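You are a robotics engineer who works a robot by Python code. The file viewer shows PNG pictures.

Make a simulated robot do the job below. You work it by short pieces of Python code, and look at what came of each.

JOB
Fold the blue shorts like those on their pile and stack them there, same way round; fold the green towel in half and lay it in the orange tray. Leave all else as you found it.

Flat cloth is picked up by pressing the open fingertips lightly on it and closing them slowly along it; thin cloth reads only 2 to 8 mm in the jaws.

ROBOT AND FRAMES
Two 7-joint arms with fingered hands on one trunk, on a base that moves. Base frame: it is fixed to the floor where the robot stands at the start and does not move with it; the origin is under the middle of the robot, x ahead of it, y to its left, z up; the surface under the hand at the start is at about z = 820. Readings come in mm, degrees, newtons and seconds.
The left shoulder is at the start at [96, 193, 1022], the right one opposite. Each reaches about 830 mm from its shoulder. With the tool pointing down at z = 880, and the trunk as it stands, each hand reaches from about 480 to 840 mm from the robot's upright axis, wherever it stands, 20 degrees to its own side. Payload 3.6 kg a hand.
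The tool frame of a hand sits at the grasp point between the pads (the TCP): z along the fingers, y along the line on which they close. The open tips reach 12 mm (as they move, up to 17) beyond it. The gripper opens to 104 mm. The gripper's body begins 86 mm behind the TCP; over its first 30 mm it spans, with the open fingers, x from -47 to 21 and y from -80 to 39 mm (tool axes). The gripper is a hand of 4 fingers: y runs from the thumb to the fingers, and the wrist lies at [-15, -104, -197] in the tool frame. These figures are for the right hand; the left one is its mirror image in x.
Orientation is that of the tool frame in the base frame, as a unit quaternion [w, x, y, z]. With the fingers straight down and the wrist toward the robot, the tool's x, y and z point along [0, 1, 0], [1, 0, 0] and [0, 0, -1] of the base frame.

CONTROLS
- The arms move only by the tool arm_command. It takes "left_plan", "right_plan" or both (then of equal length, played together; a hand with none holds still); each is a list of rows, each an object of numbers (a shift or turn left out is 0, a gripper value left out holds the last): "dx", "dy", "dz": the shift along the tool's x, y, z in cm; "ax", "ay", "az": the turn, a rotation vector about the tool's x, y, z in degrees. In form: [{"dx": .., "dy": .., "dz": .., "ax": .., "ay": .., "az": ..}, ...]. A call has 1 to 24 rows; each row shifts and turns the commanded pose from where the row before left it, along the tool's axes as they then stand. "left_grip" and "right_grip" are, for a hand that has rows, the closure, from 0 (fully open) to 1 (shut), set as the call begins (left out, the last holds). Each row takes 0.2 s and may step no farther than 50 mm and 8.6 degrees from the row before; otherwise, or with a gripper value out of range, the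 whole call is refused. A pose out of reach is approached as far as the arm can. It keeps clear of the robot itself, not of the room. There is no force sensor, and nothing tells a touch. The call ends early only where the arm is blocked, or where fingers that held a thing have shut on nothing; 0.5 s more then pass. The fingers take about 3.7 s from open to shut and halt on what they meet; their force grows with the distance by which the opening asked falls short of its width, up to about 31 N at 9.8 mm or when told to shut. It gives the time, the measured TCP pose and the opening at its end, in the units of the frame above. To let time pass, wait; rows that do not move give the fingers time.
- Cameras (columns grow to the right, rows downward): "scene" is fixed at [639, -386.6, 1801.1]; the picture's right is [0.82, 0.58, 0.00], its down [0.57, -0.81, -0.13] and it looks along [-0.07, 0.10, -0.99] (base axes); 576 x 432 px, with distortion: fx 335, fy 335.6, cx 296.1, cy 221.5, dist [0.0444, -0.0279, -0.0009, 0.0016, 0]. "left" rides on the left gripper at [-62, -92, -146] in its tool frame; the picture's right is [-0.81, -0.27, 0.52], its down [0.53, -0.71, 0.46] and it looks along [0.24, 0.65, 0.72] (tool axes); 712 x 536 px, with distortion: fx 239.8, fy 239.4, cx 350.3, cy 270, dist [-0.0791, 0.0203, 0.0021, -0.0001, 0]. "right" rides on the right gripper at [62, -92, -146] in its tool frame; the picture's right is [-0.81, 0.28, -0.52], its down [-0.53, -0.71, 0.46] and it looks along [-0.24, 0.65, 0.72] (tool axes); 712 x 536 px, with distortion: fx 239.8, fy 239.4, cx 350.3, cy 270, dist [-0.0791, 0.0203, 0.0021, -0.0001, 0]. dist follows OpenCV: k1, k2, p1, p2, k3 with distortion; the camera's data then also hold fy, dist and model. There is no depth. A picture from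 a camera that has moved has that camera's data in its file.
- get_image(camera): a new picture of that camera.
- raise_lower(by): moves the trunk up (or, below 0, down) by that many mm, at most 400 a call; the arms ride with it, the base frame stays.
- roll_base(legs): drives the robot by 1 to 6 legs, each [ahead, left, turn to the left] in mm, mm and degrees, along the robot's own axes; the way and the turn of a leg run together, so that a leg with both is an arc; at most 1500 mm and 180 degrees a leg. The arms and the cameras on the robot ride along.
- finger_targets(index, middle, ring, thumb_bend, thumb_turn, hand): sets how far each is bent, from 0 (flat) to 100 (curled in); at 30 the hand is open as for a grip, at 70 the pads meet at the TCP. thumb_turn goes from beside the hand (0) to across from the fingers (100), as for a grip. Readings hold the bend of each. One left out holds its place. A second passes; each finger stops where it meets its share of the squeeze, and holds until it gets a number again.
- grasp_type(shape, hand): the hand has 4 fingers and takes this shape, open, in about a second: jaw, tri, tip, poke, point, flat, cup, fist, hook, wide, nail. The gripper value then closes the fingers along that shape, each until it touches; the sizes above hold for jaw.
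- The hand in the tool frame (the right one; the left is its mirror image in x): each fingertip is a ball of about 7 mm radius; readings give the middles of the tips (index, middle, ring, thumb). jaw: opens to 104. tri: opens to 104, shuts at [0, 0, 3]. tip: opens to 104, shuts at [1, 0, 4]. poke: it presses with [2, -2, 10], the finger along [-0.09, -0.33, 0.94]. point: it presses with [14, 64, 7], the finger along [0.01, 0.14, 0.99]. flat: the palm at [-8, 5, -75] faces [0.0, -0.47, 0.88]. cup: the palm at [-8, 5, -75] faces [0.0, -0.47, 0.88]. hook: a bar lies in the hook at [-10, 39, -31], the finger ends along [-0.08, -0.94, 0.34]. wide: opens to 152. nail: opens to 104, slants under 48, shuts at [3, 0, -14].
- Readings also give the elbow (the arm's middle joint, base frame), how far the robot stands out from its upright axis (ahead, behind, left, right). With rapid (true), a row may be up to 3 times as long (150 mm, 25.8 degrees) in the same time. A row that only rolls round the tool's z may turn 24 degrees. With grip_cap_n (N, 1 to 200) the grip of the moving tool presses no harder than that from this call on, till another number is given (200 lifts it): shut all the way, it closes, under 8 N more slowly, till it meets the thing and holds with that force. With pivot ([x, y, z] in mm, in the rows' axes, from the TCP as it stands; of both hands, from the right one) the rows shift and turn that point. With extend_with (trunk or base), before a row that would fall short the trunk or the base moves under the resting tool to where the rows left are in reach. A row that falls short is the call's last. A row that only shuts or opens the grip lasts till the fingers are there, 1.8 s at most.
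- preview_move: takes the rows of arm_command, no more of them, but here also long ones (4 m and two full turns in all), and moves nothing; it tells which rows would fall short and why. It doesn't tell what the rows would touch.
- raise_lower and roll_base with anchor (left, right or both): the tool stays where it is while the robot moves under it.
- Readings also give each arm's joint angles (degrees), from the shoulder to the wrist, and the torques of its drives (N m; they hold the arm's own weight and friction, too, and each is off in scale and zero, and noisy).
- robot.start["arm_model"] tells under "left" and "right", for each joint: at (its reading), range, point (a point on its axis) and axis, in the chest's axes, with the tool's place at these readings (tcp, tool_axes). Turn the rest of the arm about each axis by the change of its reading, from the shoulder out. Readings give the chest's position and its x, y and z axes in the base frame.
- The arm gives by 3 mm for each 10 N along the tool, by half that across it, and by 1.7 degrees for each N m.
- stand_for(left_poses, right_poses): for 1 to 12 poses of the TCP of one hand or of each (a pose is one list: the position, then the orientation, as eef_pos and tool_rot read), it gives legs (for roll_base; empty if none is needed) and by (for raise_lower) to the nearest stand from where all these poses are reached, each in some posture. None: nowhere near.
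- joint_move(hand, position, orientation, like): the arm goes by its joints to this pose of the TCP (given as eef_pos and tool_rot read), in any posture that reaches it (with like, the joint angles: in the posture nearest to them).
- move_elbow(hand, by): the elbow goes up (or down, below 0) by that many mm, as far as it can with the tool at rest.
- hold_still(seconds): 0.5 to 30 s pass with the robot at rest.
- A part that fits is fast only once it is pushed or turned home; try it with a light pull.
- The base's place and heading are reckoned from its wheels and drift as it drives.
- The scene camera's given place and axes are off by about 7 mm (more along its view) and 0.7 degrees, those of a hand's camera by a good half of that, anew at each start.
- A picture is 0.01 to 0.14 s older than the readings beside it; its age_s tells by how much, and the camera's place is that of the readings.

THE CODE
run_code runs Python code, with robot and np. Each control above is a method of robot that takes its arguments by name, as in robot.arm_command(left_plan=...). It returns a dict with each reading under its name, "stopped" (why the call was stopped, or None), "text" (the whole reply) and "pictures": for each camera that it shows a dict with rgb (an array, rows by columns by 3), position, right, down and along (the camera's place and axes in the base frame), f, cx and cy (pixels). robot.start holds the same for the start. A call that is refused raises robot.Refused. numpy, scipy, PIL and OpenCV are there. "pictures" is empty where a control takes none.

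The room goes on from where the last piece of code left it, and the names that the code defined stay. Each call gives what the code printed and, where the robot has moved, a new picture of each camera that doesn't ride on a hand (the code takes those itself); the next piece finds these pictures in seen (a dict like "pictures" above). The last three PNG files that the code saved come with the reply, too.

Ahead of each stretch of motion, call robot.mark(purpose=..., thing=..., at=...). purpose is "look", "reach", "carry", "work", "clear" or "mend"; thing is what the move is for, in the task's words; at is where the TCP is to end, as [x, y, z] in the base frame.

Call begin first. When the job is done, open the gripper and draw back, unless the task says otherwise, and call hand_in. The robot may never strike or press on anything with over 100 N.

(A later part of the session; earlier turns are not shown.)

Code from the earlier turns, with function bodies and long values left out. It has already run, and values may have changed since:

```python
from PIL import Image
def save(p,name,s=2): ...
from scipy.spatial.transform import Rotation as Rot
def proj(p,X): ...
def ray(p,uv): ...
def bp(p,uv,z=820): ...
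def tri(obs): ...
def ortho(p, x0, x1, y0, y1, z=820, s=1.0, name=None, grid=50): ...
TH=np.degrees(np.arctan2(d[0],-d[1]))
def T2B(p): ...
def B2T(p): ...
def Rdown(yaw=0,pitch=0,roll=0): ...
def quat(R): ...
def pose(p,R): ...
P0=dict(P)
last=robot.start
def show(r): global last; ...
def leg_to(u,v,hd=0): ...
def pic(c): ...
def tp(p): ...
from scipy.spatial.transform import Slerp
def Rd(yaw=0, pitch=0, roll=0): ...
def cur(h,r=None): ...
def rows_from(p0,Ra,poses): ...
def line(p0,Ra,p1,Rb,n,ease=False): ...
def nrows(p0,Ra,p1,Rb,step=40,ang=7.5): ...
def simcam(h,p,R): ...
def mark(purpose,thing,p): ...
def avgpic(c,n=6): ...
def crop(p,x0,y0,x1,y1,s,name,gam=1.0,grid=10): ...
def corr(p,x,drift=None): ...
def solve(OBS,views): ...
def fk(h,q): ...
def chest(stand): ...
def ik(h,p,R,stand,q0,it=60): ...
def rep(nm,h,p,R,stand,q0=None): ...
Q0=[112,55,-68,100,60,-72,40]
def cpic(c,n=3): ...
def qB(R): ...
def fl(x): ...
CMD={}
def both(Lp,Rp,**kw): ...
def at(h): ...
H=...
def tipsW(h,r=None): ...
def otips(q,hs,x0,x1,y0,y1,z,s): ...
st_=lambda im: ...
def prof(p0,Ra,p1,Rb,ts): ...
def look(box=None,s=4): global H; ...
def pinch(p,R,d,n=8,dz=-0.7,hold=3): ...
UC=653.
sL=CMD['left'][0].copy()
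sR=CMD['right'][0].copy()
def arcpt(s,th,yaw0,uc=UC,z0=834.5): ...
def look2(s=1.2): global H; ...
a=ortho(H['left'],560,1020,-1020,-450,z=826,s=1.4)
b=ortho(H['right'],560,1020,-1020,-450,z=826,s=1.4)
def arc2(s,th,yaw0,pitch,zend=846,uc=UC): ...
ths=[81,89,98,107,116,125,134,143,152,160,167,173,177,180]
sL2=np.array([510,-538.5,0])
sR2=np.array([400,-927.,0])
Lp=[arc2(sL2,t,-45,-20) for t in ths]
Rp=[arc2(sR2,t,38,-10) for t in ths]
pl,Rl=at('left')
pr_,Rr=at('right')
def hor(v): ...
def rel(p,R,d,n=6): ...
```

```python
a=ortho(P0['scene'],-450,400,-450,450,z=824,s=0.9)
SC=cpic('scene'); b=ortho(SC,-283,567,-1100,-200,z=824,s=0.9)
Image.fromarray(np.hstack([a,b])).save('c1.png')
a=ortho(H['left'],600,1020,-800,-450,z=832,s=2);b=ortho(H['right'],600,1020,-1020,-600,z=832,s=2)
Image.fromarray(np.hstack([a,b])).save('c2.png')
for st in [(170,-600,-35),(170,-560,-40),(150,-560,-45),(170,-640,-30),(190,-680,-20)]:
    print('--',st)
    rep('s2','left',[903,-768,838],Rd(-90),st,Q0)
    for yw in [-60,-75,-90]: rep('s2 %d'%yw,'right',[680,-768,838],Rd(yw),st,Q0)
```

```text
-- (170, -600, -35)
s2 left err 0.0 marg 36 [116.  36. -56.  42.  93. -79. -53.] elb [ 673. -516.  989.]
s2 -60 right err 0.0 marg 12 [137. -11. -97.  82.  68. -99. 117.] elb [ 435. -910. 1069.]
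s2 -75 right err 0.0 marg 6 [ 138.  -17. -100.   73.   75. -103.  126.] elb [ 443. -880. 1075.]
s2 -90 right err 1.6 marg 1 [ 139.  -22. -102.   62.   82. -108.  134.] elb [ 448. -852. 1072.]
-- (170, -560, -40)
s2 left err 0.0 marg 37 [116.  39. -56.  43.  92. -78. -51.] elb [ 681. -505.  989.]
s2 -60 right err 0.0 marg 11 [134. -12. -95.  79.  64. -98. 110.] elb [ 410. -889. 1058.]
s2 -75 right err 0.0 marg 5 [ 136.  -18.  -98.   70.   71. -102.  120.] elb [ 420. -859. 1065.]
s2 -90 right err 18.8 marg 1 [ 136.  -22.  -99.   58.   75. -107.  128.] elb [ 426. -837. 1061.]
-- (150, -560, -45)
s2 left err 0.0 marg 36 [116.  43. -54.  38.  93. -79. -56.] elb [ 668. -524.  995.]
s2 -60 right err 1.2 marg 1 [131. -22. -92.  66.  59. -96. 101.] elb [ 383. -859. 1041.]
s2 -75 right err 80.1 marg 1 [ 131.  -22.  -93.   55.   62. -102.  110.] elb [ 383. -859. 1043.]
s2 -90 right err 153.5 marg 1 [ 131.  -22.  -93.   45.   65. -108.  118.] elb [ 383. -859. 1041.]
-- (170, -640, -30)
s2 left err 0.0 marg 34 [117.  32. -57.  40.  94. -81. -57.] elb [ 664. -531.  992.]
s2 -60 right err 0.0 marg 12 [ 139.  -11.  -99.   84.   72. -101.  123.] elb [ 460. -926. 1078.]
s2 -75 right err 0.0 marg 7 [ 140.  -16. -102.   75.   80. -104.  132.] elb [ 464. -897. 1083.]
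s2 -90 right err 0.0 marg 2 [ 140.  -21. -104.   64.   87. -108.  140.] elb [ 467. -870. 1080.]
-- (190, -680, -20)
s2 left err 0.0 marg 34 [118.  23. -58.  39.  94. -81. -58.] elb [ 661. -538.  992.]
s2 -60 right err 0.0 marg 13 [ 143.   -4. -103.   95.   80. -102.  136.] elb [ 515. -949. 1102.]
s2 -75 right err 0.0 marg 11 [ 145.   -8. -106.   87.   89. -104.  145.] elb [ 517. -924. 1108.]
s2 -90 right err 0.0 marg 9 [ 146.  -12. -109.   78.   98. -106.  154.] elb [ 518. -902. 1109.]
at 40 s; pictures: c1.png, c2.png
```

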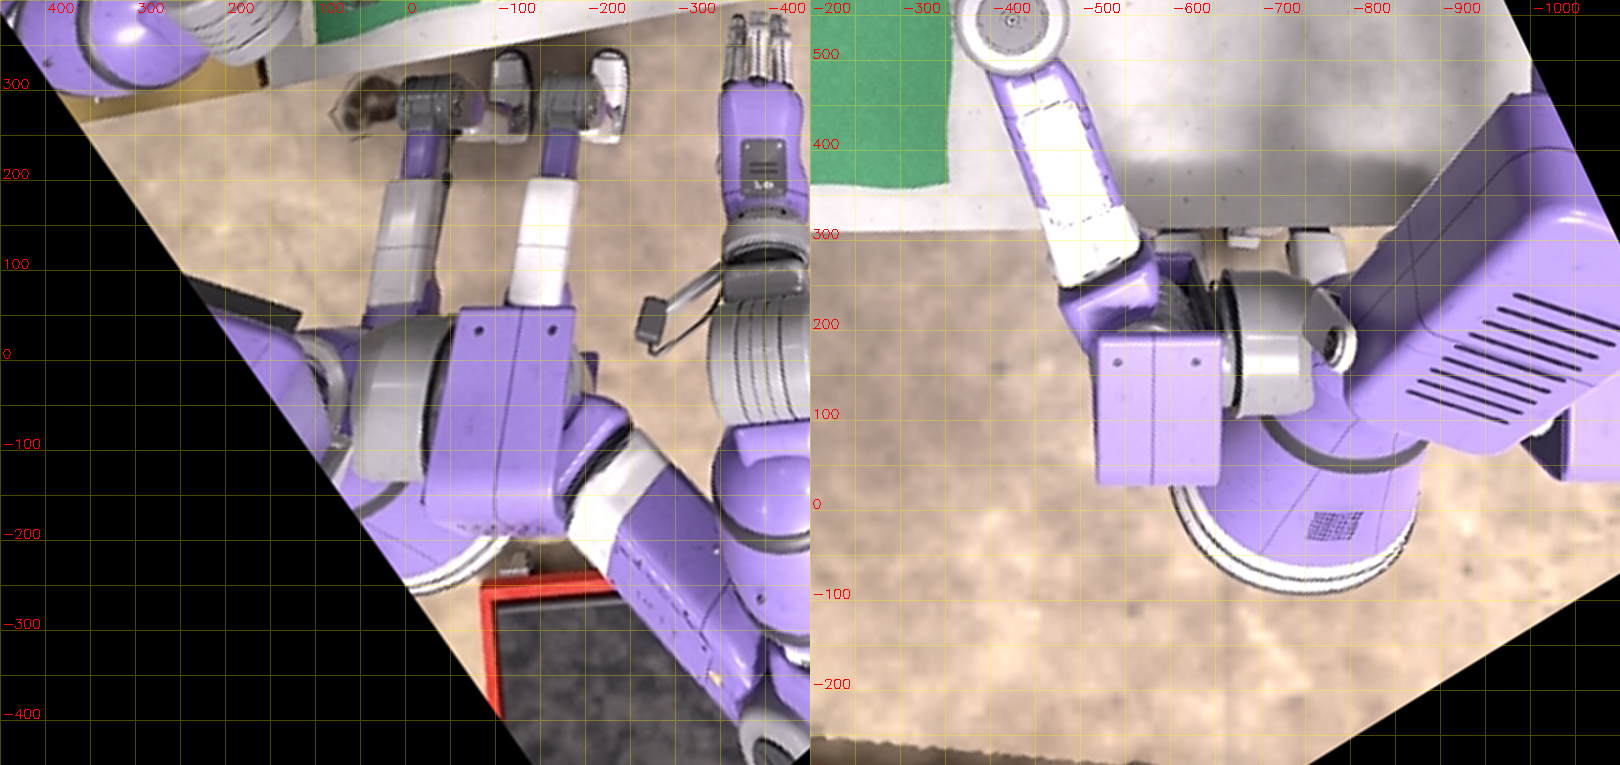

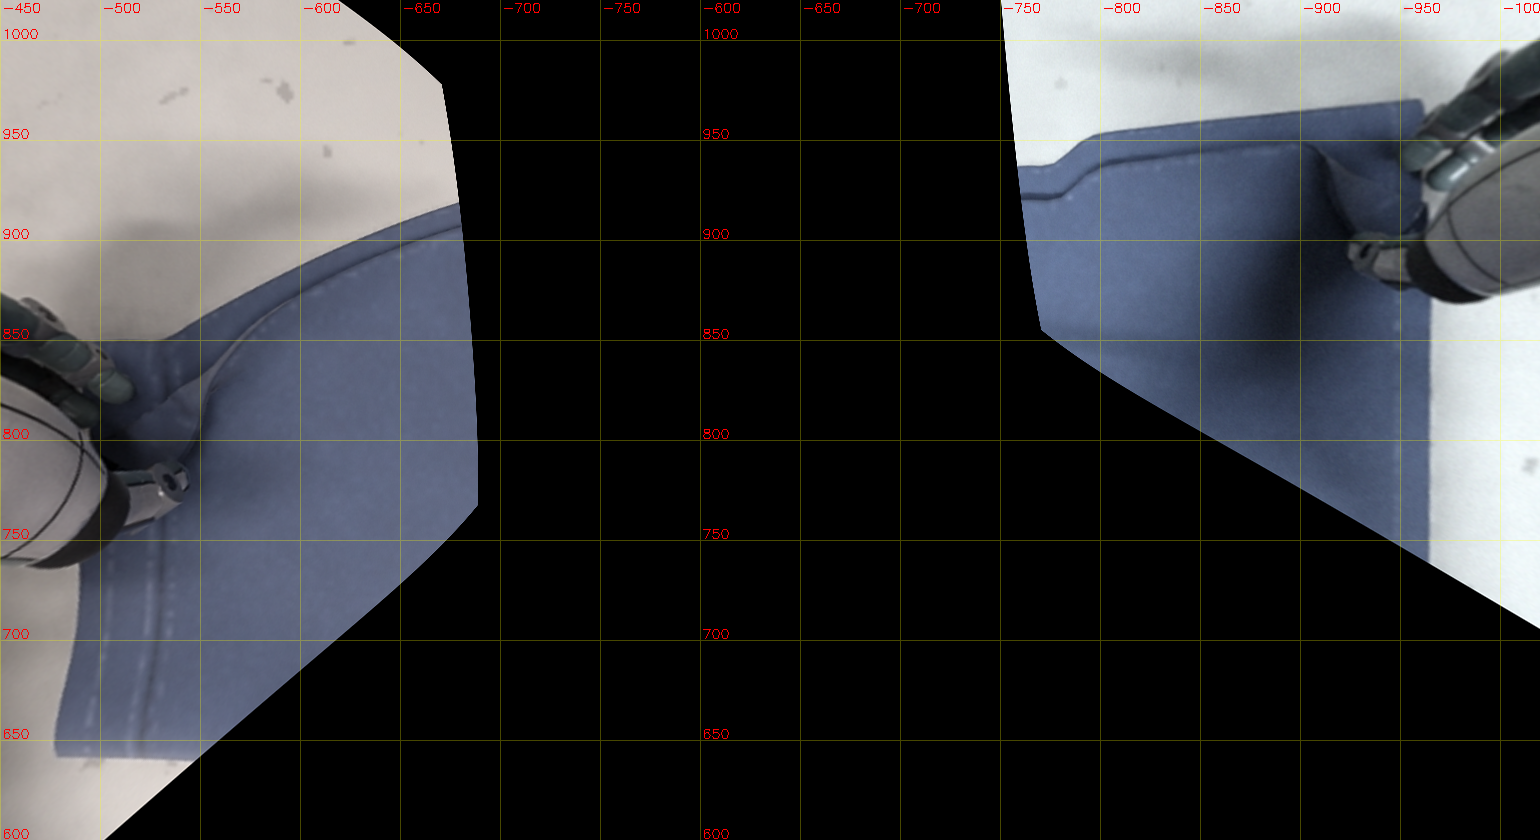

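```python
def stand_now():
    b=last['robot x, y, heading']; x=B2T([b[0],b[1],0]); return (x[0],x[1],b[2]-TH)
def as_now(p,R,st):
    s0=stand_now(); Rz=Rot.from_euler('z',s0[2]-st[2],degrees=True).as_matrix()
    return Rz@(np.array(p,float)-[st[0],st[1],0])+[s0[0],s0[1],0], Rz@R
for st in [(200,-690,-20),(200,-650,-28),(195,-600,-35)]:
    for yw in [-60,-75]:
        print('--',st,yw)
        L=[as_now([903,-768,z],Rd(-90),st) for z in (910,838)]; Rr_=[as_now([680,-768,z],Rd(yw),st) for z in (910,838)]
        both(L,Rr_,preview=True)
        rep('s2','left',[903,-768,838],Rd(-90),st,Q0); rep('s2','right',[680,-768,838],Rd(yw),st,Q0)
```

```text
-- (200, -690, -20) -60
every row is in reach
left fingertips at the last pose, as now bent (base frame): [[949.0, -434.0, 835.0], [964.0, -426.0, 835.0], [978.0, -417.0, 839.0], [928.0, -387.0, 836.0]]
right fingertips at the last pose, as now bent (base frame): [[774.0, -530.0, 834.0], [766.0, -545.0, 834.0], [758.0, -559.0, 838.0], [727.0, -511.0, 835.0]]
s2 left err 0.0 marg 34 [117.  28. -59.  48.  95. -81. -54.] elb [ 670. -524.  985.]
s2 right err 0.0 marg 13 [ 144.   -5. -103.   96.   81. -102.  138.] elb [ 525. -951. 1105.]
-- (200, -690, -20) -75
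every row is in reach
left fingertips at the last pose, as now bent (base frame): [[949.0, -434.0, 835.0], [964.0, -426.0, 835.0], [978.0, -417.0, 839.0], [928.0, -387.0, 836.0]]
right fingertips at the last pose, as now bent (base frame): [[771.0, -537.0, 834.0], [760.0, -549.0, 834.0], [748.0, -560.0, 838.0], [731.0, -505.0, 835.0]]
s2 left err 0.0 marg 34 [117.  28. -59.  48.  95. -81. -54.] elb [ 670. -524.  985.]
s2 right err 0.0 marg 11 [ 146.  -10. -106.   88.   90. -104.  148.] elb [ 527. -927. 1111.]
-- (200, -650, -28) -60
every row is in reach
left fingertips at the last pose, as now bent (base frame): [[930.0, -377.0, 835.0], [944.0, -367.0, 835.0], [957.0, -356.0, 839.0], [903.0, -334.0, 836.0]]
right fingertips at the last pose, as now bent (base frame): [[771.0, -497.0, 834.0], [764.0, -513.0, 834.0], [759.0, -528.0, 838.0], [721.0, -484.0, 835.0]]
s2 left err 0.0 marg 37 [114.  37. -58.  56.  95. -78. -48.] elb [ 688. -498.  979.]
s2 right err 0.0 marg 14 [ 142.   -8. -101.   93.   76. -101.  131.] elb [ 492. -941. 1094.]
-- (200, -650, -28) -75
every row is in reach
left fingertips at the last pose, as now bent (base frame): [[930.0, -377.0, 835.0], [944.0, -367.0, 835.0], [957.0, -356.0, 839.0], [903.0, -334.0, 836.0]]
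right fingertips at the last pose, as now bent (base frame): [[769.0, -503.0, 834.0], [759.0, -517.0, 834.0], [749.0, -530.0, 838.0], [724.0, -478.0, 835.0]]
s2 left err 0.0 marg 37 [114.  37. -58.  56.  95. -78. -48.] elb [ 688. -498.  979.]
s2 right err 0.0 marg 10 [ 144.  -13. -103.   85.   85. -104.  141.] elb [ 496. -915. 1101.]
-- (195, -600, -35) -60
every row is in reach
left fingertips at the last pose, as now bent (base frame): [[925.0, -334.0, 834.0], [937.0, -322.0, 834.0], [949.0, -310.0, 838.0], [893.0, -294.0, 835.0]]
right fingertips at the last pose, as now bent (base frame): [[781.0, -472.0, 834.0], [777.0, -489.0, 834.0], [773.0, -504.0, 838.0], [731.0, -465.0, 835.0]]
s2 left err 0.0 marg 38 [113.  41. -57.  56.  94. -77. -45.] elb [ 697. -485.  979.]
s2 right err 0.0 marg 14 [ 139.   -9.  -99.   90.   71. -100.  122.] elb [ 454. -922. 1080.]
-- (195, -600, -35) -75
every row is in reach
left fingertips at the last pose, as now bent (base frame): [[925.0, -334.0, 834.0], [937.0, -322.0, 834.0], [949.0, -310.0, 838.0], [893.0, -294.0, 835.0]]
right fingertips at the last pose, as now bent (base frame): [[780.0, -479.0, 834.0], [772.0, -494.0, 834.0], [764.0, -507.0, 838.0], [733.0, -459.0, 835.0]]
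s2 left err 0.0 marg 38 [113.  41. -57.  56.  94. -77. -45.] elb [ 697. -485.  979.]
s2 right err 0.0 marg 9 [ 141.  -14. -101.   81.   79. -103.  132.] elb [ 461. -894. 1088.]
at 40 s; pictures: scene
```

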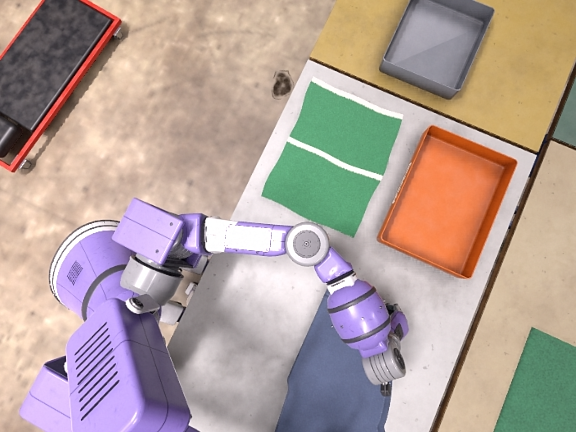

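```python
from scipy.interpolate import CubicSpline
def path(keys,n):
    # keys: list of (t,p,R), t from 0..1 ; smooth positions, slerped turns
    from scipy.interpolate import PchipInterpolator
    t=[k[0] for k in keys]; P_=PchipInterpolator(t,np.array([k[1] for k in keys],float)); sl=Slerp(t,Rot.from_matrix([k[2] for k in keys]))
    return [(P_(i/n),sl(i/n).as_matrix()) for i in range(1,n+1)]
def chk(h,ps):
    rows=rows_from(*at(h),ps); print(h,'max step',max(np.linalg.norm([w['dx'],w['dy'],w['dz']]) for w in rows).round(2),'max turn',max(np.linalg.norm([w['ax'],w['ay'],w['az']]) for w in rows).round(2))
ST2=(200,-650,-28)
pl,Rl=at('left'); pr_,Rr=at('right')
hl=as_now([903,-765,925],Rd(-90),ST2); hr=as_now([682,-768,925],Rd(-78),ST2)
n=18
Lp=path([(0,pl,Rl),(3/18,pl+[4,4,60],Rd(42,-12)),(1,*hl)],n)
Rp=path([(0,pr_,Rr),(3/18,pr_+[0,0,60],Rd(-38,-2)),(1,*hr)],n)
chk('left',Lp);chk('right',Rp); both(Lp,Rp,preview=True)
```

```text
left max step 2.54 max turn 6.93
right max step 5.0 max turn 2.67
every row is in reach
left fingertips at the last pose, as now bent (base frame): [[929.0, -375.0, 921.0], [942.0, -365.0, 921.0], [955.0, -354.0, 926.0], [901.0, -332.0, 922.0]]
right fingertips at the last pose, as now bent (base frame): [[770.0, -503.0, 921.0], [759.0, -516.0, 921.0], [749.0, -529.0, 925.0], [727.0, -475.0, 922.0]]
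at 40 s; pictures: scene
```

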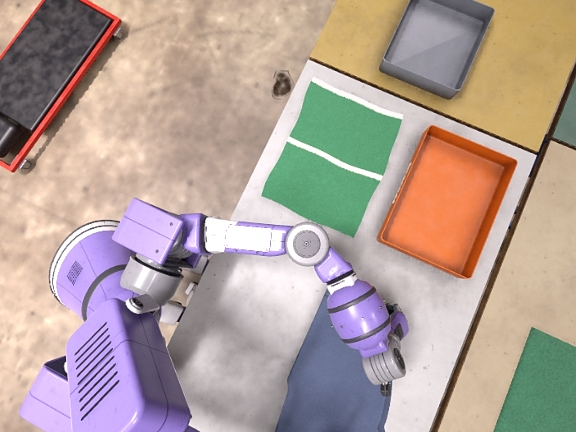

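```python
def sm(t): t=np.clip(t,0,1); return 0.5*t+0.5*(3*t*t-2*t**3)
def liftgo(p0,Ra,p1,Rb,n,nl=4,delay=2,yaws=None):
    sl=Slerp([0,1],Rot.from_matrix([Ra,Rb])); out=[]
    for i in range(1,n+1):
        s=sm((i-delay)/(n-delay)); p=np.array(p0)*(1-s)+np.array(p1)*s; p[2]=p0[2]+(p1[2]-p0[2])*sm(i/nl)
        s2=np.clip((i-delay+1)/(n-delay+1),0,1)
        out.append((p,sl(s2).as_matrix()))
    return out
Lp=liftgo(pl,Rl,*hl,17); Rp=liftgo(pr_,Rr,*hr,17); chk('left',Lp);chk('right',Rp)
mark('reach','blue shorts',[903,-765,925])
r=both(Lp,Rp,left_grip=0.27,right_grip=0.27)
if not r['stopped']:
    Hm={c:cpic(c) for c in ['left','right','scene']}
    r=robot.roll_base(legs=[leg_to(*ST2)]); show(r); CMD.clear()
look2()
```

```text
left max step 2.23 max turn 6.74
right max step 3.49 max turn 0.95
t 43.6 stopped None
left [ 840.3 -509.6  925.6] [0.0, 0.944, 0.33, -0.001] w 76.6 j [130.0, 37.0, -72.0, 50.3, 106.7, -82.1, -47.5] tq [17.81, -0.08, 4.32, 2.41, 0.49, 0.43, 0.09] elb [ 528. -382. 1045.]
right [ 647.8 -616.4  924.8] [0.0, 0.904, 0.427, 0.0] w 74.4 j [149.7, -12.9, -94.8, 78.3, 88.7, -112.7, 135.0] tq [14.13, 3.4, 4.39, -1.91, -0.42, -0.26, -0.01] elb [ 540. -834. 1134.]
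base [ 167.6 -742.9] 0.48 chest [ 248. -741. 1033.] [-248.0, 288.0] [740.0, 290.0, 440.0, 260.0]
left err [ 0.  -0.8  0.6] [ 0.04 -0.11  0.16] bend [41.0, 41.0, 41.0, 41.0, 99.0] tips [[-5.8, 44.7, 4.1], [10.8, 44.9, 4.1], [27.7, 44.5, 0.8], [-0.2, -46.1, 3.9]]
right err [ 0.2  0.5 -0.2] [-0.   -0.    0.13] bend [41.0, 41.0, 41.0, 42.0, 99.0] tips [[6.0, 45.1, 3.4], [-11.1, 45.0, 4.1], [-26.6, 45.1, -0.6], [0.0, -45.8, 2.7]]
t 45.5 stopped None
left [ 901.2 -775.6  926.1] [0.002, 0.997, 0.082, 0.0] w 76.6 j [129.9, 37.1, -71.9, 50.5, 106.7, -81.8, -47.5] tq [17.42, 0.65, 4.66, 2.21, 0.59, 0.55, 0.05] elb [ 691. -510. 1044.]
right [ 680.6 -775.1  924.9] [-0.001, 0.983, 0.186, 0.0] w 74.4 j [149.7, -12.8, -94.8, 78.3, 88.7, -112.7, 134.9] tq [14.32, 2.63, 4.18, -2.17, -0.38, -0.32, 0.06] elb [ 480. -913. 1134.]
base [ 203.8 -650.4] -29.22 chest [ 271. -688. 1033.] [-248.0, 288.0] [740.0, 290.0, 440.0, 260.0]
at 46 s; pictures: scene, left.png, right.png
```

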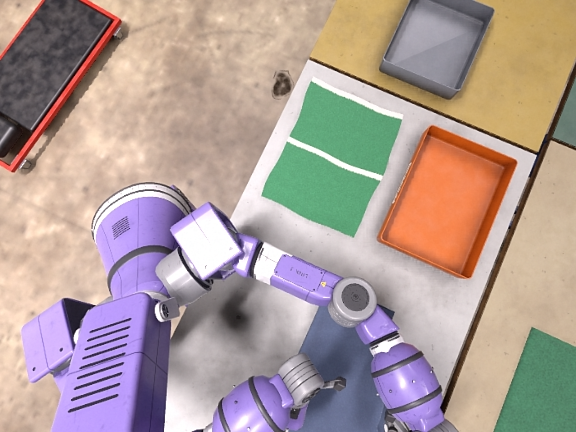

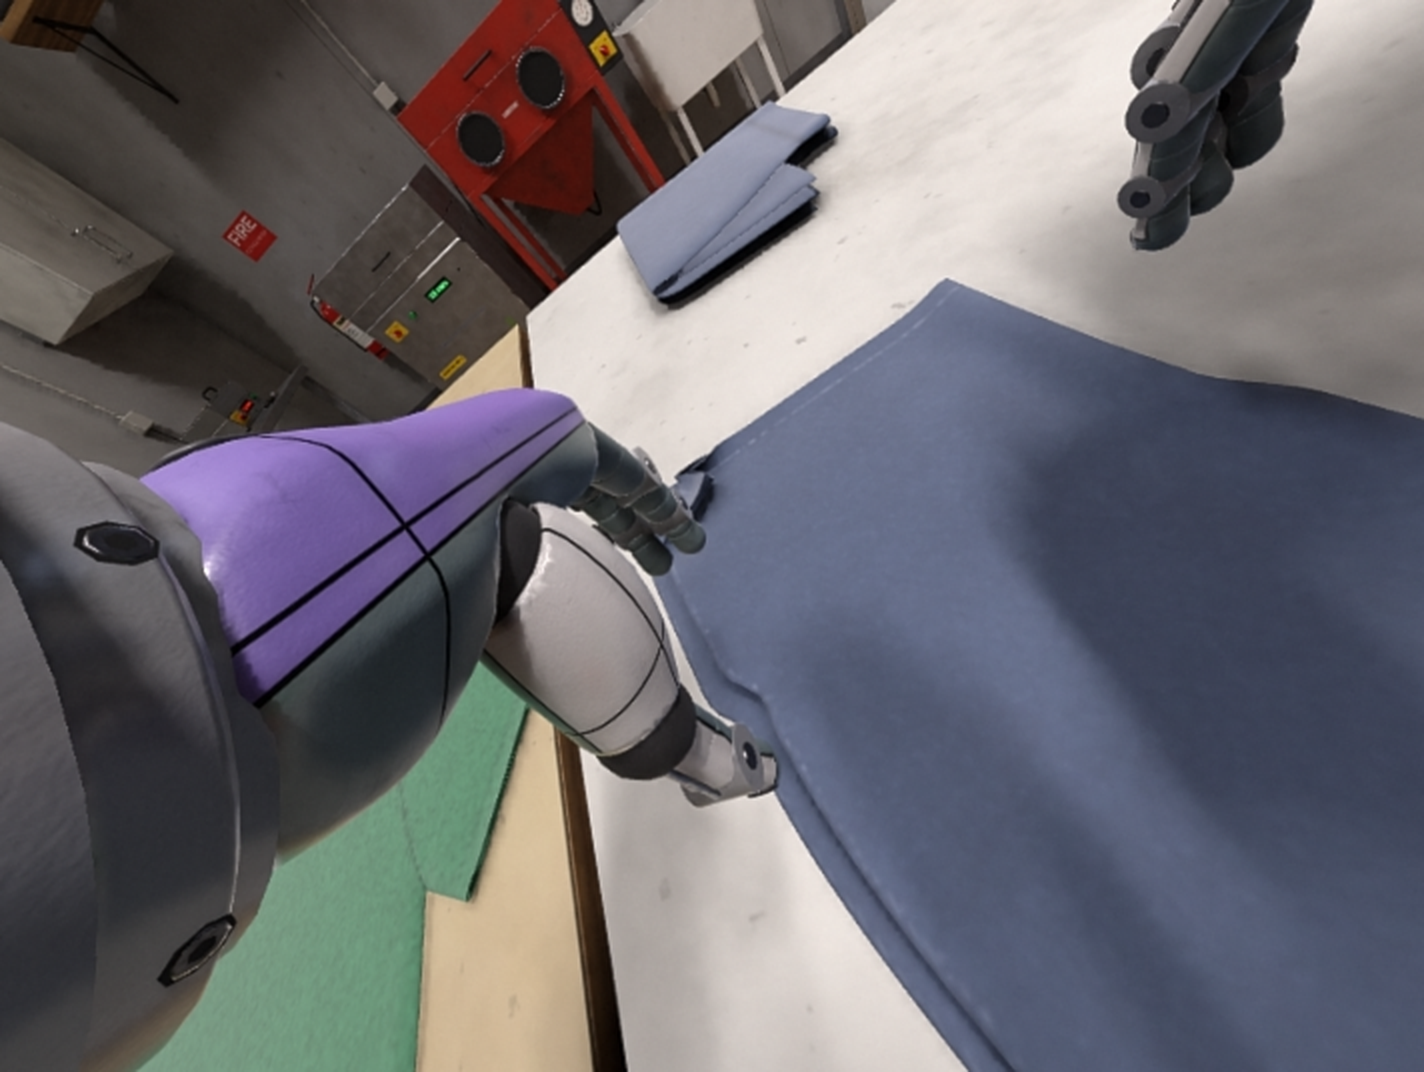

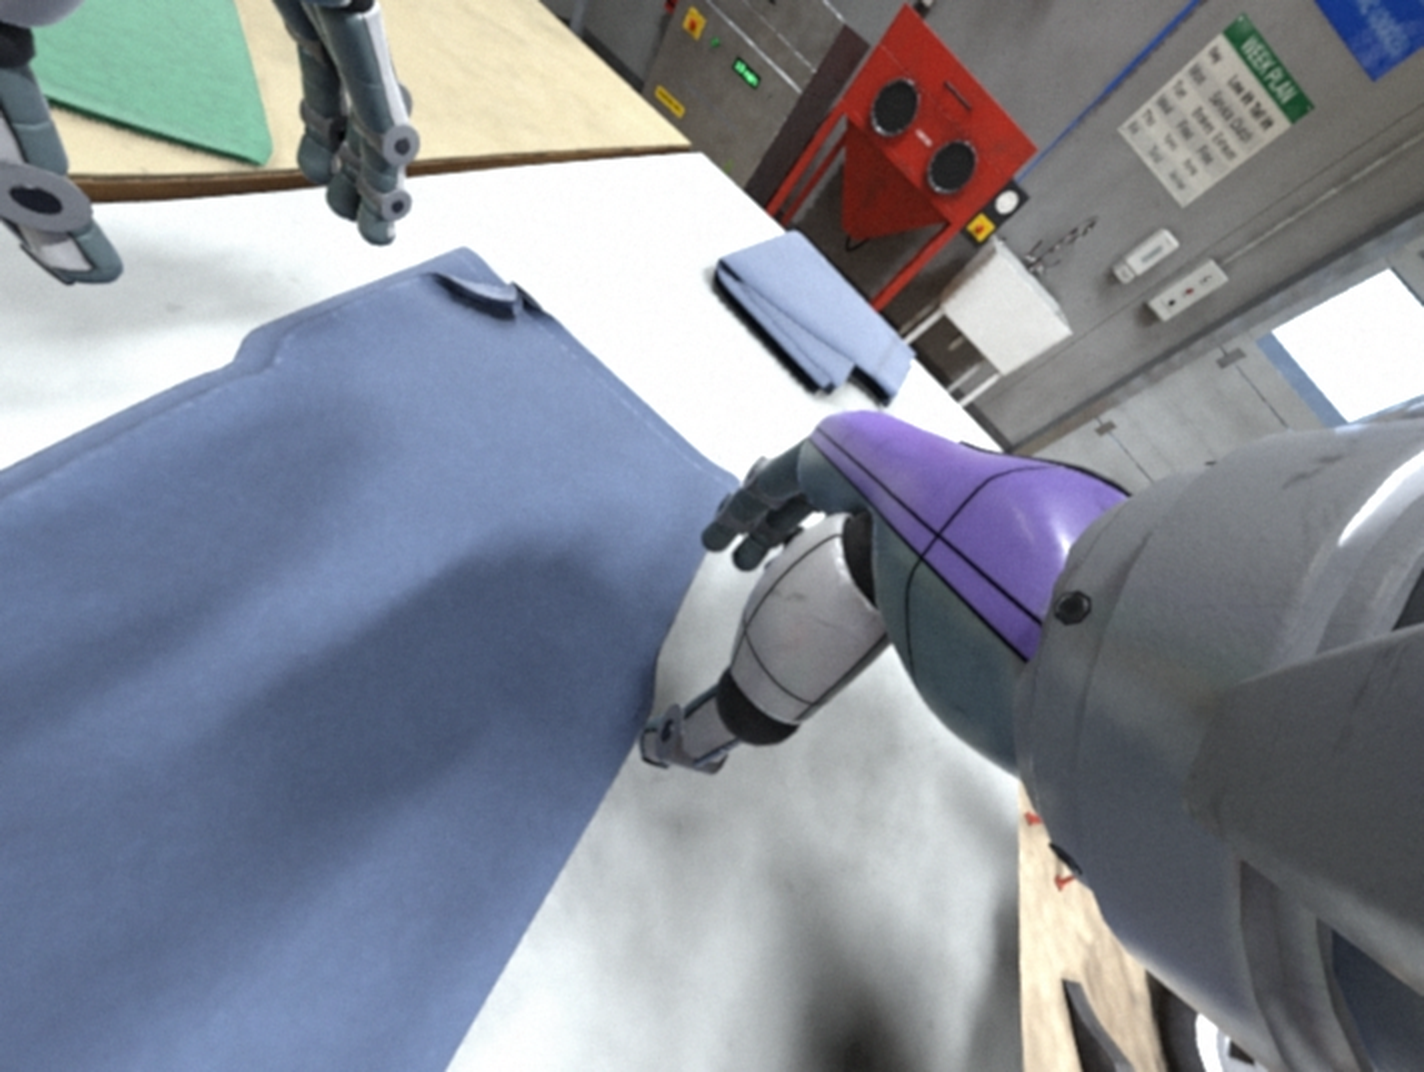

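```python
H={c:cpic(c,8) for c in ['left','right']}
a=crop(H['right'],195,110,295,180,8,None,0.8); b=crop(H['left'],300,205,400,275,8,None,0.8)
Image.fromarray(np.hstack([a,b])).save('c1.png')
a=ortho(H['left'],600,1020,-1020,-450,z=832,s=1.4);b=ortho(H['right'],600,1020,-1020,-450,z=832,s=1.4)
c=ortho(Hm['left'],600,1020,-1020,-450,z=832,s=1.4);d=ortho(Hm['right'],600,1020,-1020,-450,z=832,s=1.4)
Image.fromarray(np.vstack([np.hstack([a,b]),np.hstack([c,d])])).save('c2.png')
Image.fromarray(np.hstack([Hm['left']['rgb'],Hm['right']['rgb']])).save('c3.png')
```

```text
at 46 s; pictures: c1.png, c2.png, c3.png
```

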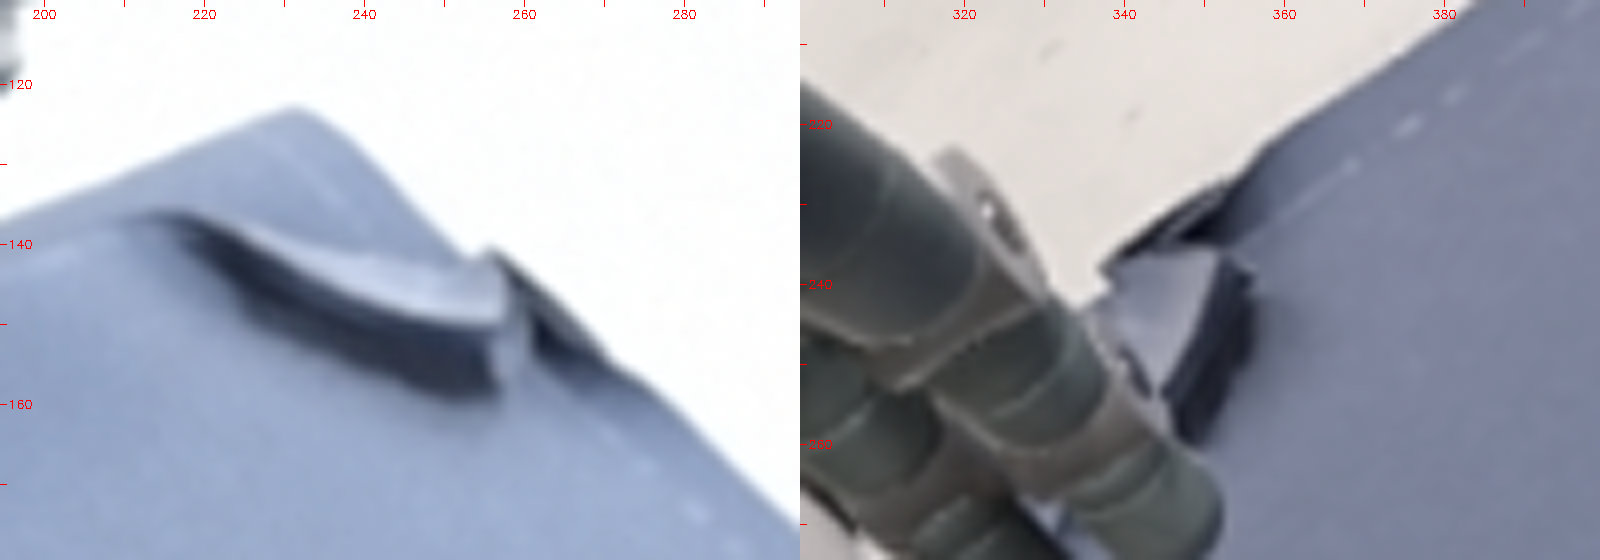

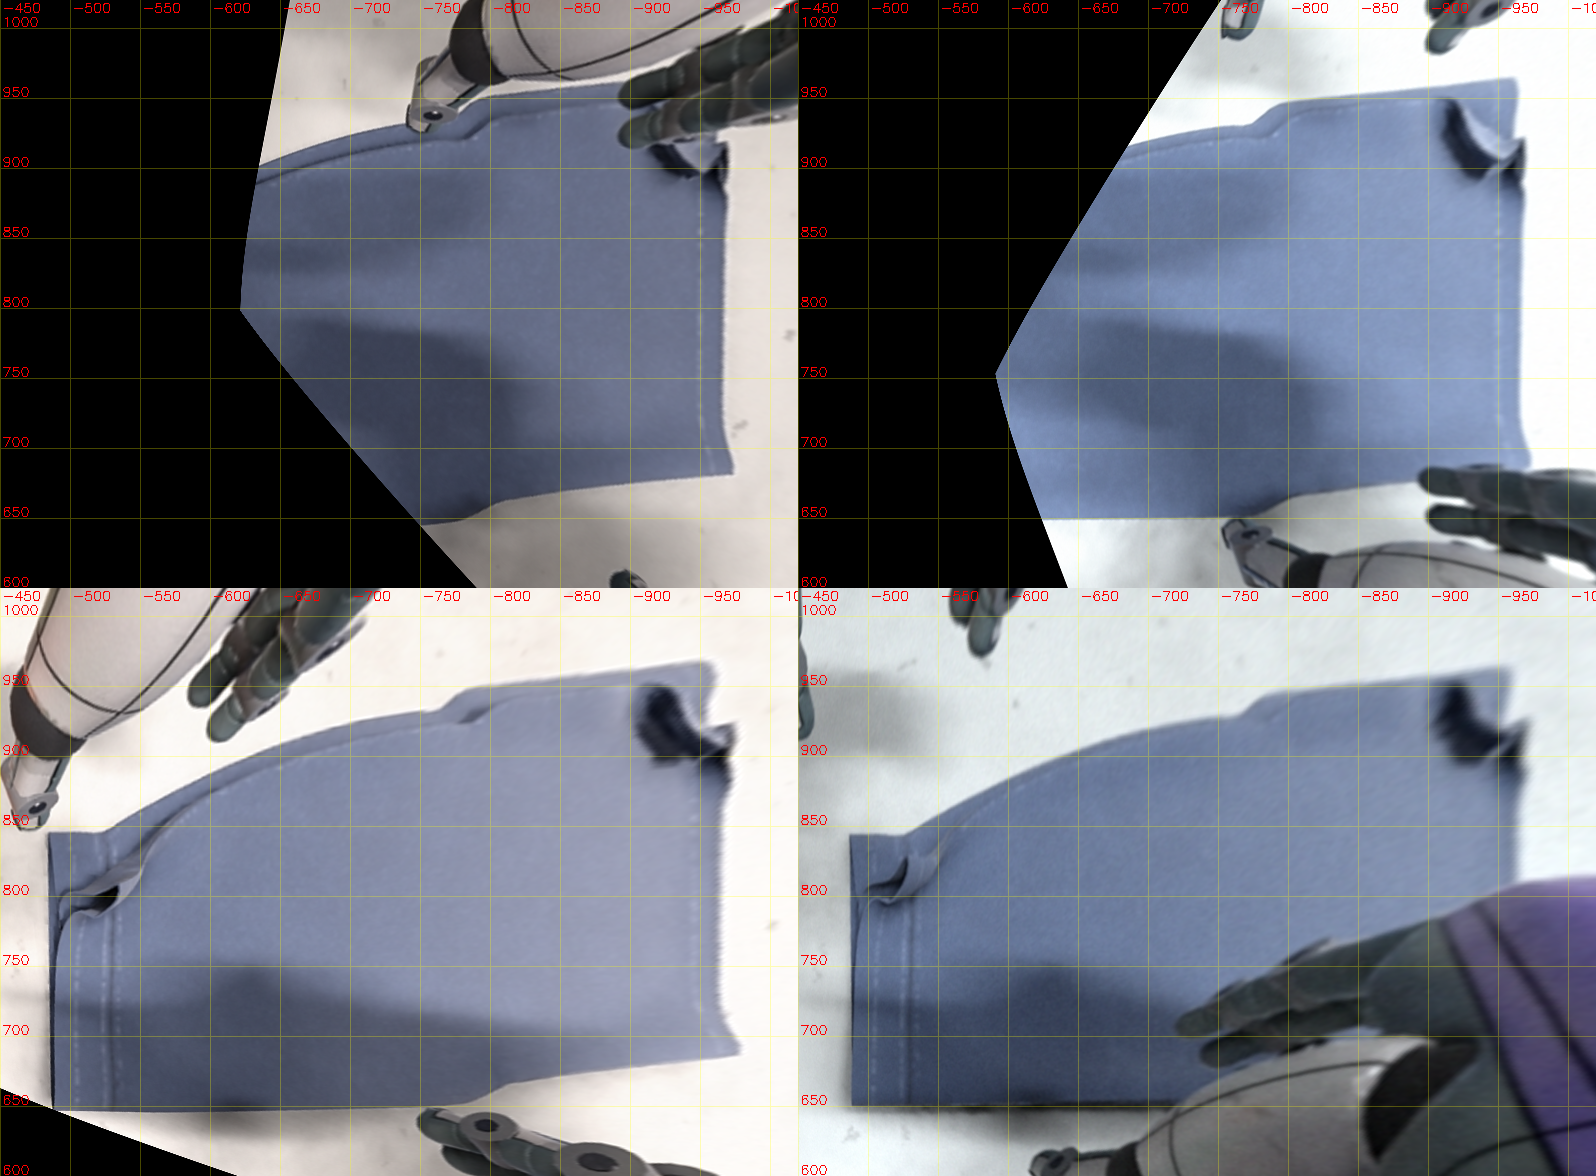

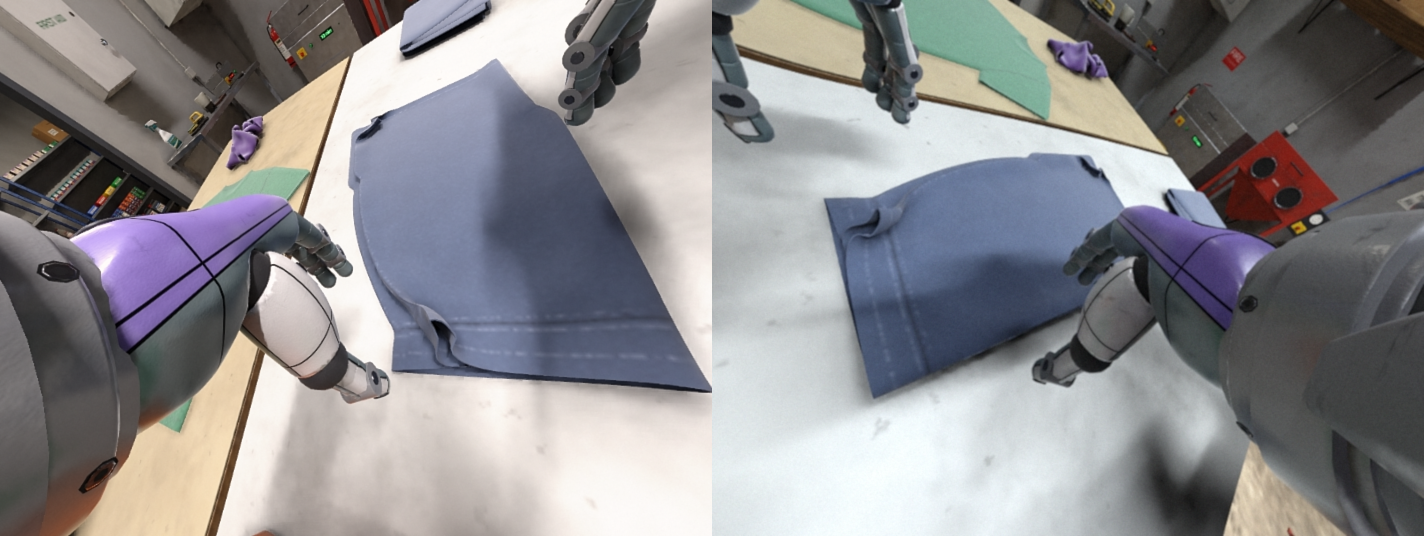

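```python
a=crop(Hm['left'],380,275,490,385,7,None,0.7); b=crop(Hm['right'],100,170,210,280,7,None,0.7)
Image.fromarray(np.hstack([a,b])).save('c1.png')
a=crop(Hm['left'],345,100,405,160,12,None,0.7); b=crop(Hm['right'],350,140,410,200,12,None,0.7)
Image.fromarray(np.hstack([a,b])).save('c2.png')
SC=cpic('scene',8); 
a=crop(Hm['scene'],320,270,430,380,7,None,0.7); b=crop(SC,320,270,430,380,7,None,0.7)
Image.fromarray(np.hstack([a,b])).save('c3.png')
for a,b in [((257.5,150),(352,235.5)),((256,140.5),(337,238)),((256,158.5),(356,238))]: print(tri([(H['right'],a),(H['left'],b)]))
```

```text
(array([ 891.59059811, -931.56525503,  850.5806377 ]), [array([-0.,  0.]), array([-0. , -0.1])])
(array([ 916.67561217, -960.10219391,  838.55475902]), [array([ 0.1, -0.1]), array([0.1, 0.1])])
(array([ 890.57412166, -933.95283413,  837.52288752]), [array([ 0.9, -1.1]), array([0.8, 1.2])])
at 46 s; pictures: c1.png, c2.png, c3.png
```

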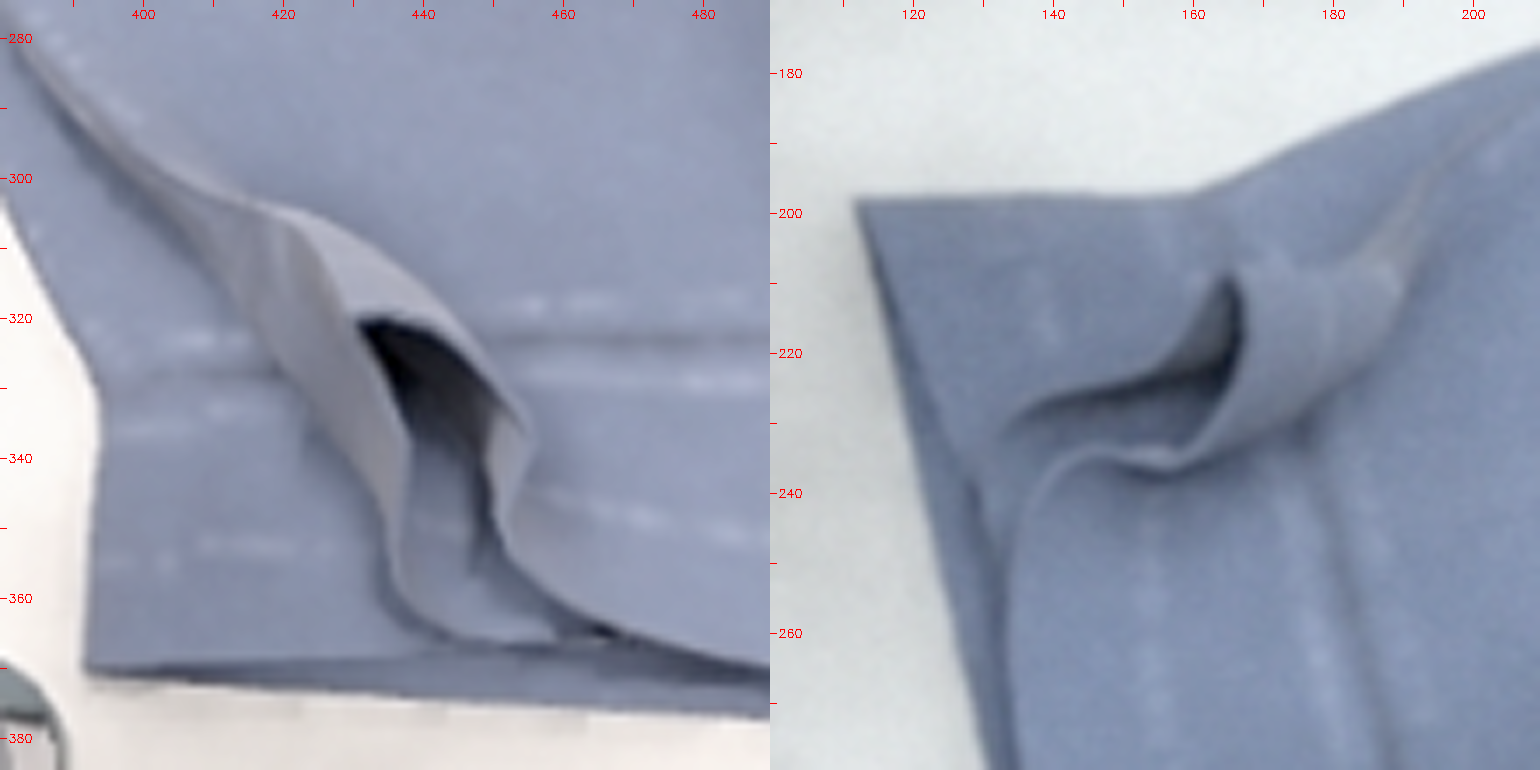

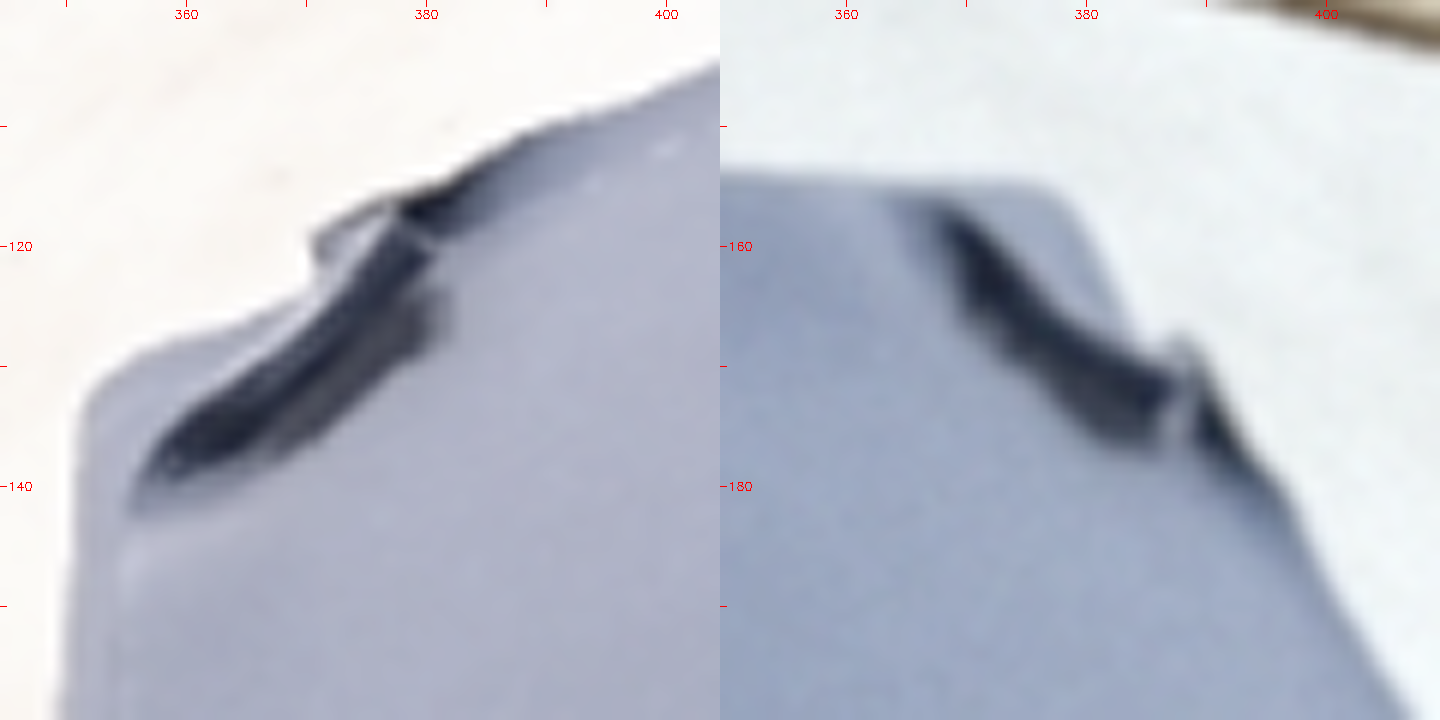

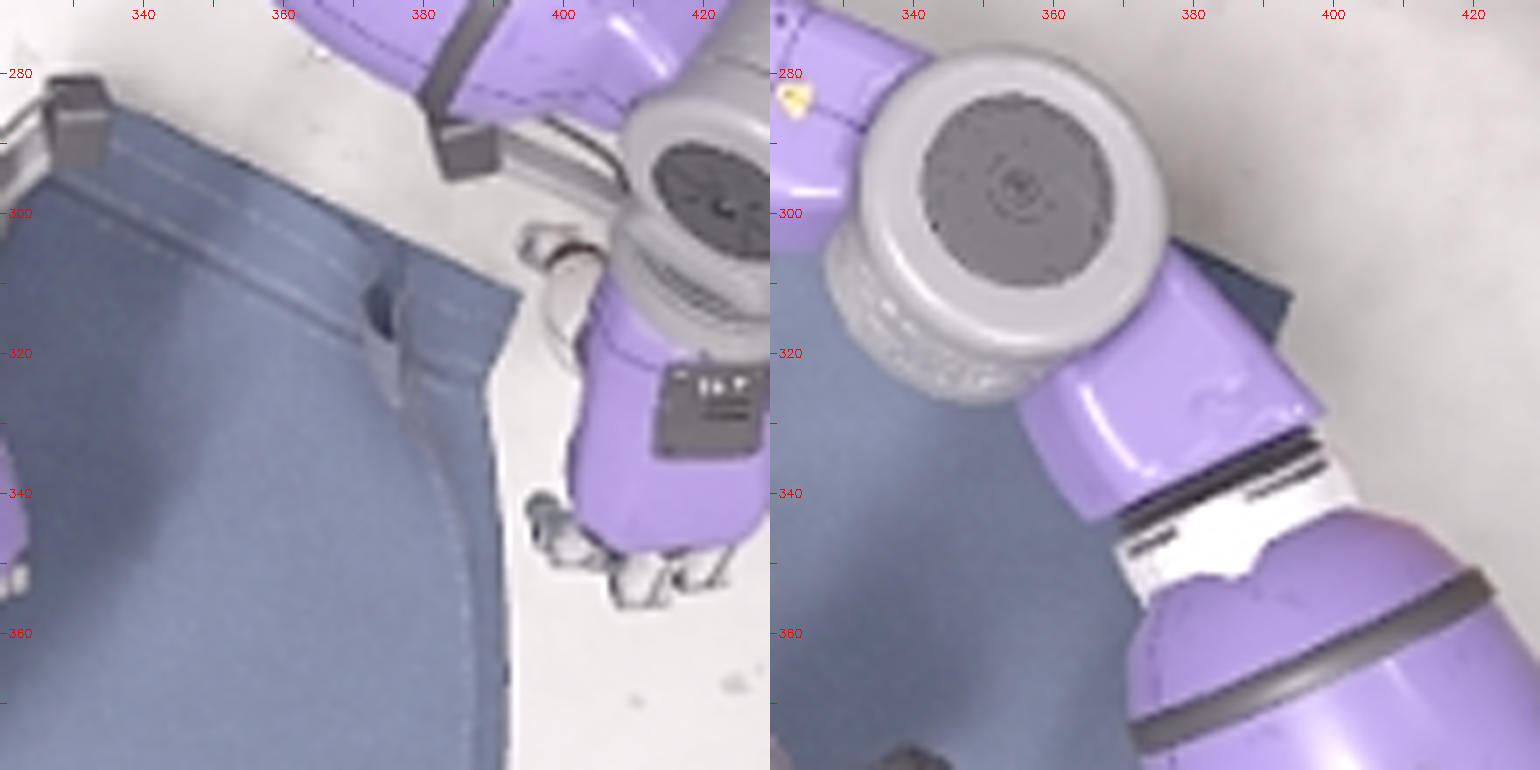

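```python
for a,b in [((430.5,320.5),(165,208.5)),((455,335),(160,235)),((392,370),(111.5,198))]: print(tri([(Hm['left'],a),(Hm['right'],b)]))
print('lower hem corner, now vs before',bp(H['right'],[(231,122.5)],830).round(),bp(Hm['right'],[(377,155)],830).round())
st=stand_now()
for pt in [20,28,35]:
    for yw in [-15,-30]: rep('%d %d'%(pt,yw),'right',[962,-972,848],Rd(yw,pt),st,Q0)
for yw in [-90,-60,-45]:
    rep('%d'%yw,'left',[775,-545,846],Rd(yw),st,Q0);rep('%d'%yw,'left',[850,-490,846],Rd(yw),st,Q0)
```

```text
(array([ 798.49945538, -522.90319923,  868.51718445]), [array([-0.3, -0.7]), array([-0.7,  0.4])])
(array([ 782.43973424, -515.12589363,  851.75213632]), [array([-0.4, -0.9]), array([-0.9,  0.5])])
(array([ 846.61880668, -485.77321786,  828.70141679]), [array([-0.2, -0.5]), array([-0.6,  0.3])])
lower hem corner, now vs before [[ 968. -963.  830.]] [[ 967. -960.  830.]]
20 -15 right err 8.9 marg 11 [123. -12. -82.  18.  63. -34.  26.] elb [ 502. -931. 1003.]
20 -30 right err 9.6 marg 4 [124. -19. -86.   8.  58. -37.  45.] elb [ 509. -891. 1008.]
28 -15 right err 0.0 marg 19 [116.  -4. -69.  35.  36. -33.  41.] elb [ 488. -970.  971.]
28 -30 right err 0.0 marg 15 [116.  -8. -70.  33.  25. -41.  63.] elb [ 494. -952.  975.]
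35 -15 right err 0.0 marg 23 [111.  -0. -68.  44.  22. -29.  54.] elb [ 475. -988.  948.]
35 -30 right err 0.0 marg 20 [111.  -3. -68.  43.  12. -39.  74.] elb [ 482. -973.  950.]
-90 left err 0.0 marg 40 [ 99.  91. -59. 104. 120. -69. -52.] elb [ 558. -268. 1026.]
-90 left err 0.0 marg 33 [ 99.  82. -53.  79. 118. -82. -66.] elb [ 593. -295. 1006.]
-60 left err 0.0 marg 26 [100.  99. -62. 118. 103. -53. -14.] elb [ 525. -249. 1044.]
-60 left err 0.0 marg 49 [100.  93. -60.  95. 110. -60. -32.] elb [ 552. -264. 1029.]
-45 left err 0.0 marg 20 [ 98. 101. -61. 124.  88. -52.  11.] elb [ 517. -246. 1050.]
-45 left err 0.0 marg 41 [ 99.  96. -61. 103.  99. -54. -10.] elb [ 539. -256. 1037.]
at 46 s; pictures: none, as the robot has not moved
```

```python
def bez(pts,Ra,Rb,n,ease=True):
    pts=np.array(pts,float); k=len(pts)-1; from math import comb
    sl=Slerp([0,1],Rot.from_matrix([Ra,Rb])); out=[]
    for i in range(1,n+1):
        t=float(sm(i/n)) if ease else i/n
        out.append((sum(comb(k,j)*t**j*(1-t)**(k-j)*pts[j] for j in range(k+1)),sl(i/n).as_matrix()))
    return out
pl,Rl=at('left'); pr_,Rr=at('right')
RLs=Rd(-75); RRs=Rd(-20,30)
a0=np.array([752,-552,846.]); a1=np.array([852,-494,846.])
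b0=np.array([866,-911,848.]); b1=np.array([962,-968,848.])
Lp=bez([pl,[880,-600,926],[715,-570,900],a0],Rl,RLs,13)+line(a0,RLs,a1,RLs,7)+[(a1+[6,6,18],RLs),(a1+[4,4,45],RLs)]
Rp=bez([pr_,[720,-850,925],[825,-890,890],b0],Rr,RRs,13)+line(b0,RRs,b1,RRs,7)+[(b1+[4,-3,18],RRs),(b1+[-5,3,45],RRs)]
chk('left',Lp);chk('right',Rp); both(Lp,Rp,preview=True)
```

```text
left max step 3.42 max turn 1.22
right max step 2.91 max turn 5.03
every row is in reach
left fingertips at the last pose, as now bent (base frame): [[943.0, -374.0, 887.0], [958.0, -367.0, 887.0], [974.0, -359.0, 891.0], [910.0, -289.0, 888.0]]
right fingertips at the last pose, as now bent (base frame): [[1154.0, -783.0, 911.0], [1152.0, -799.0, 908.0], [1148.0, -815.0, 909.0], [1075.0, -771.0, 868.0]]
at 46 s; pictures: scene
```

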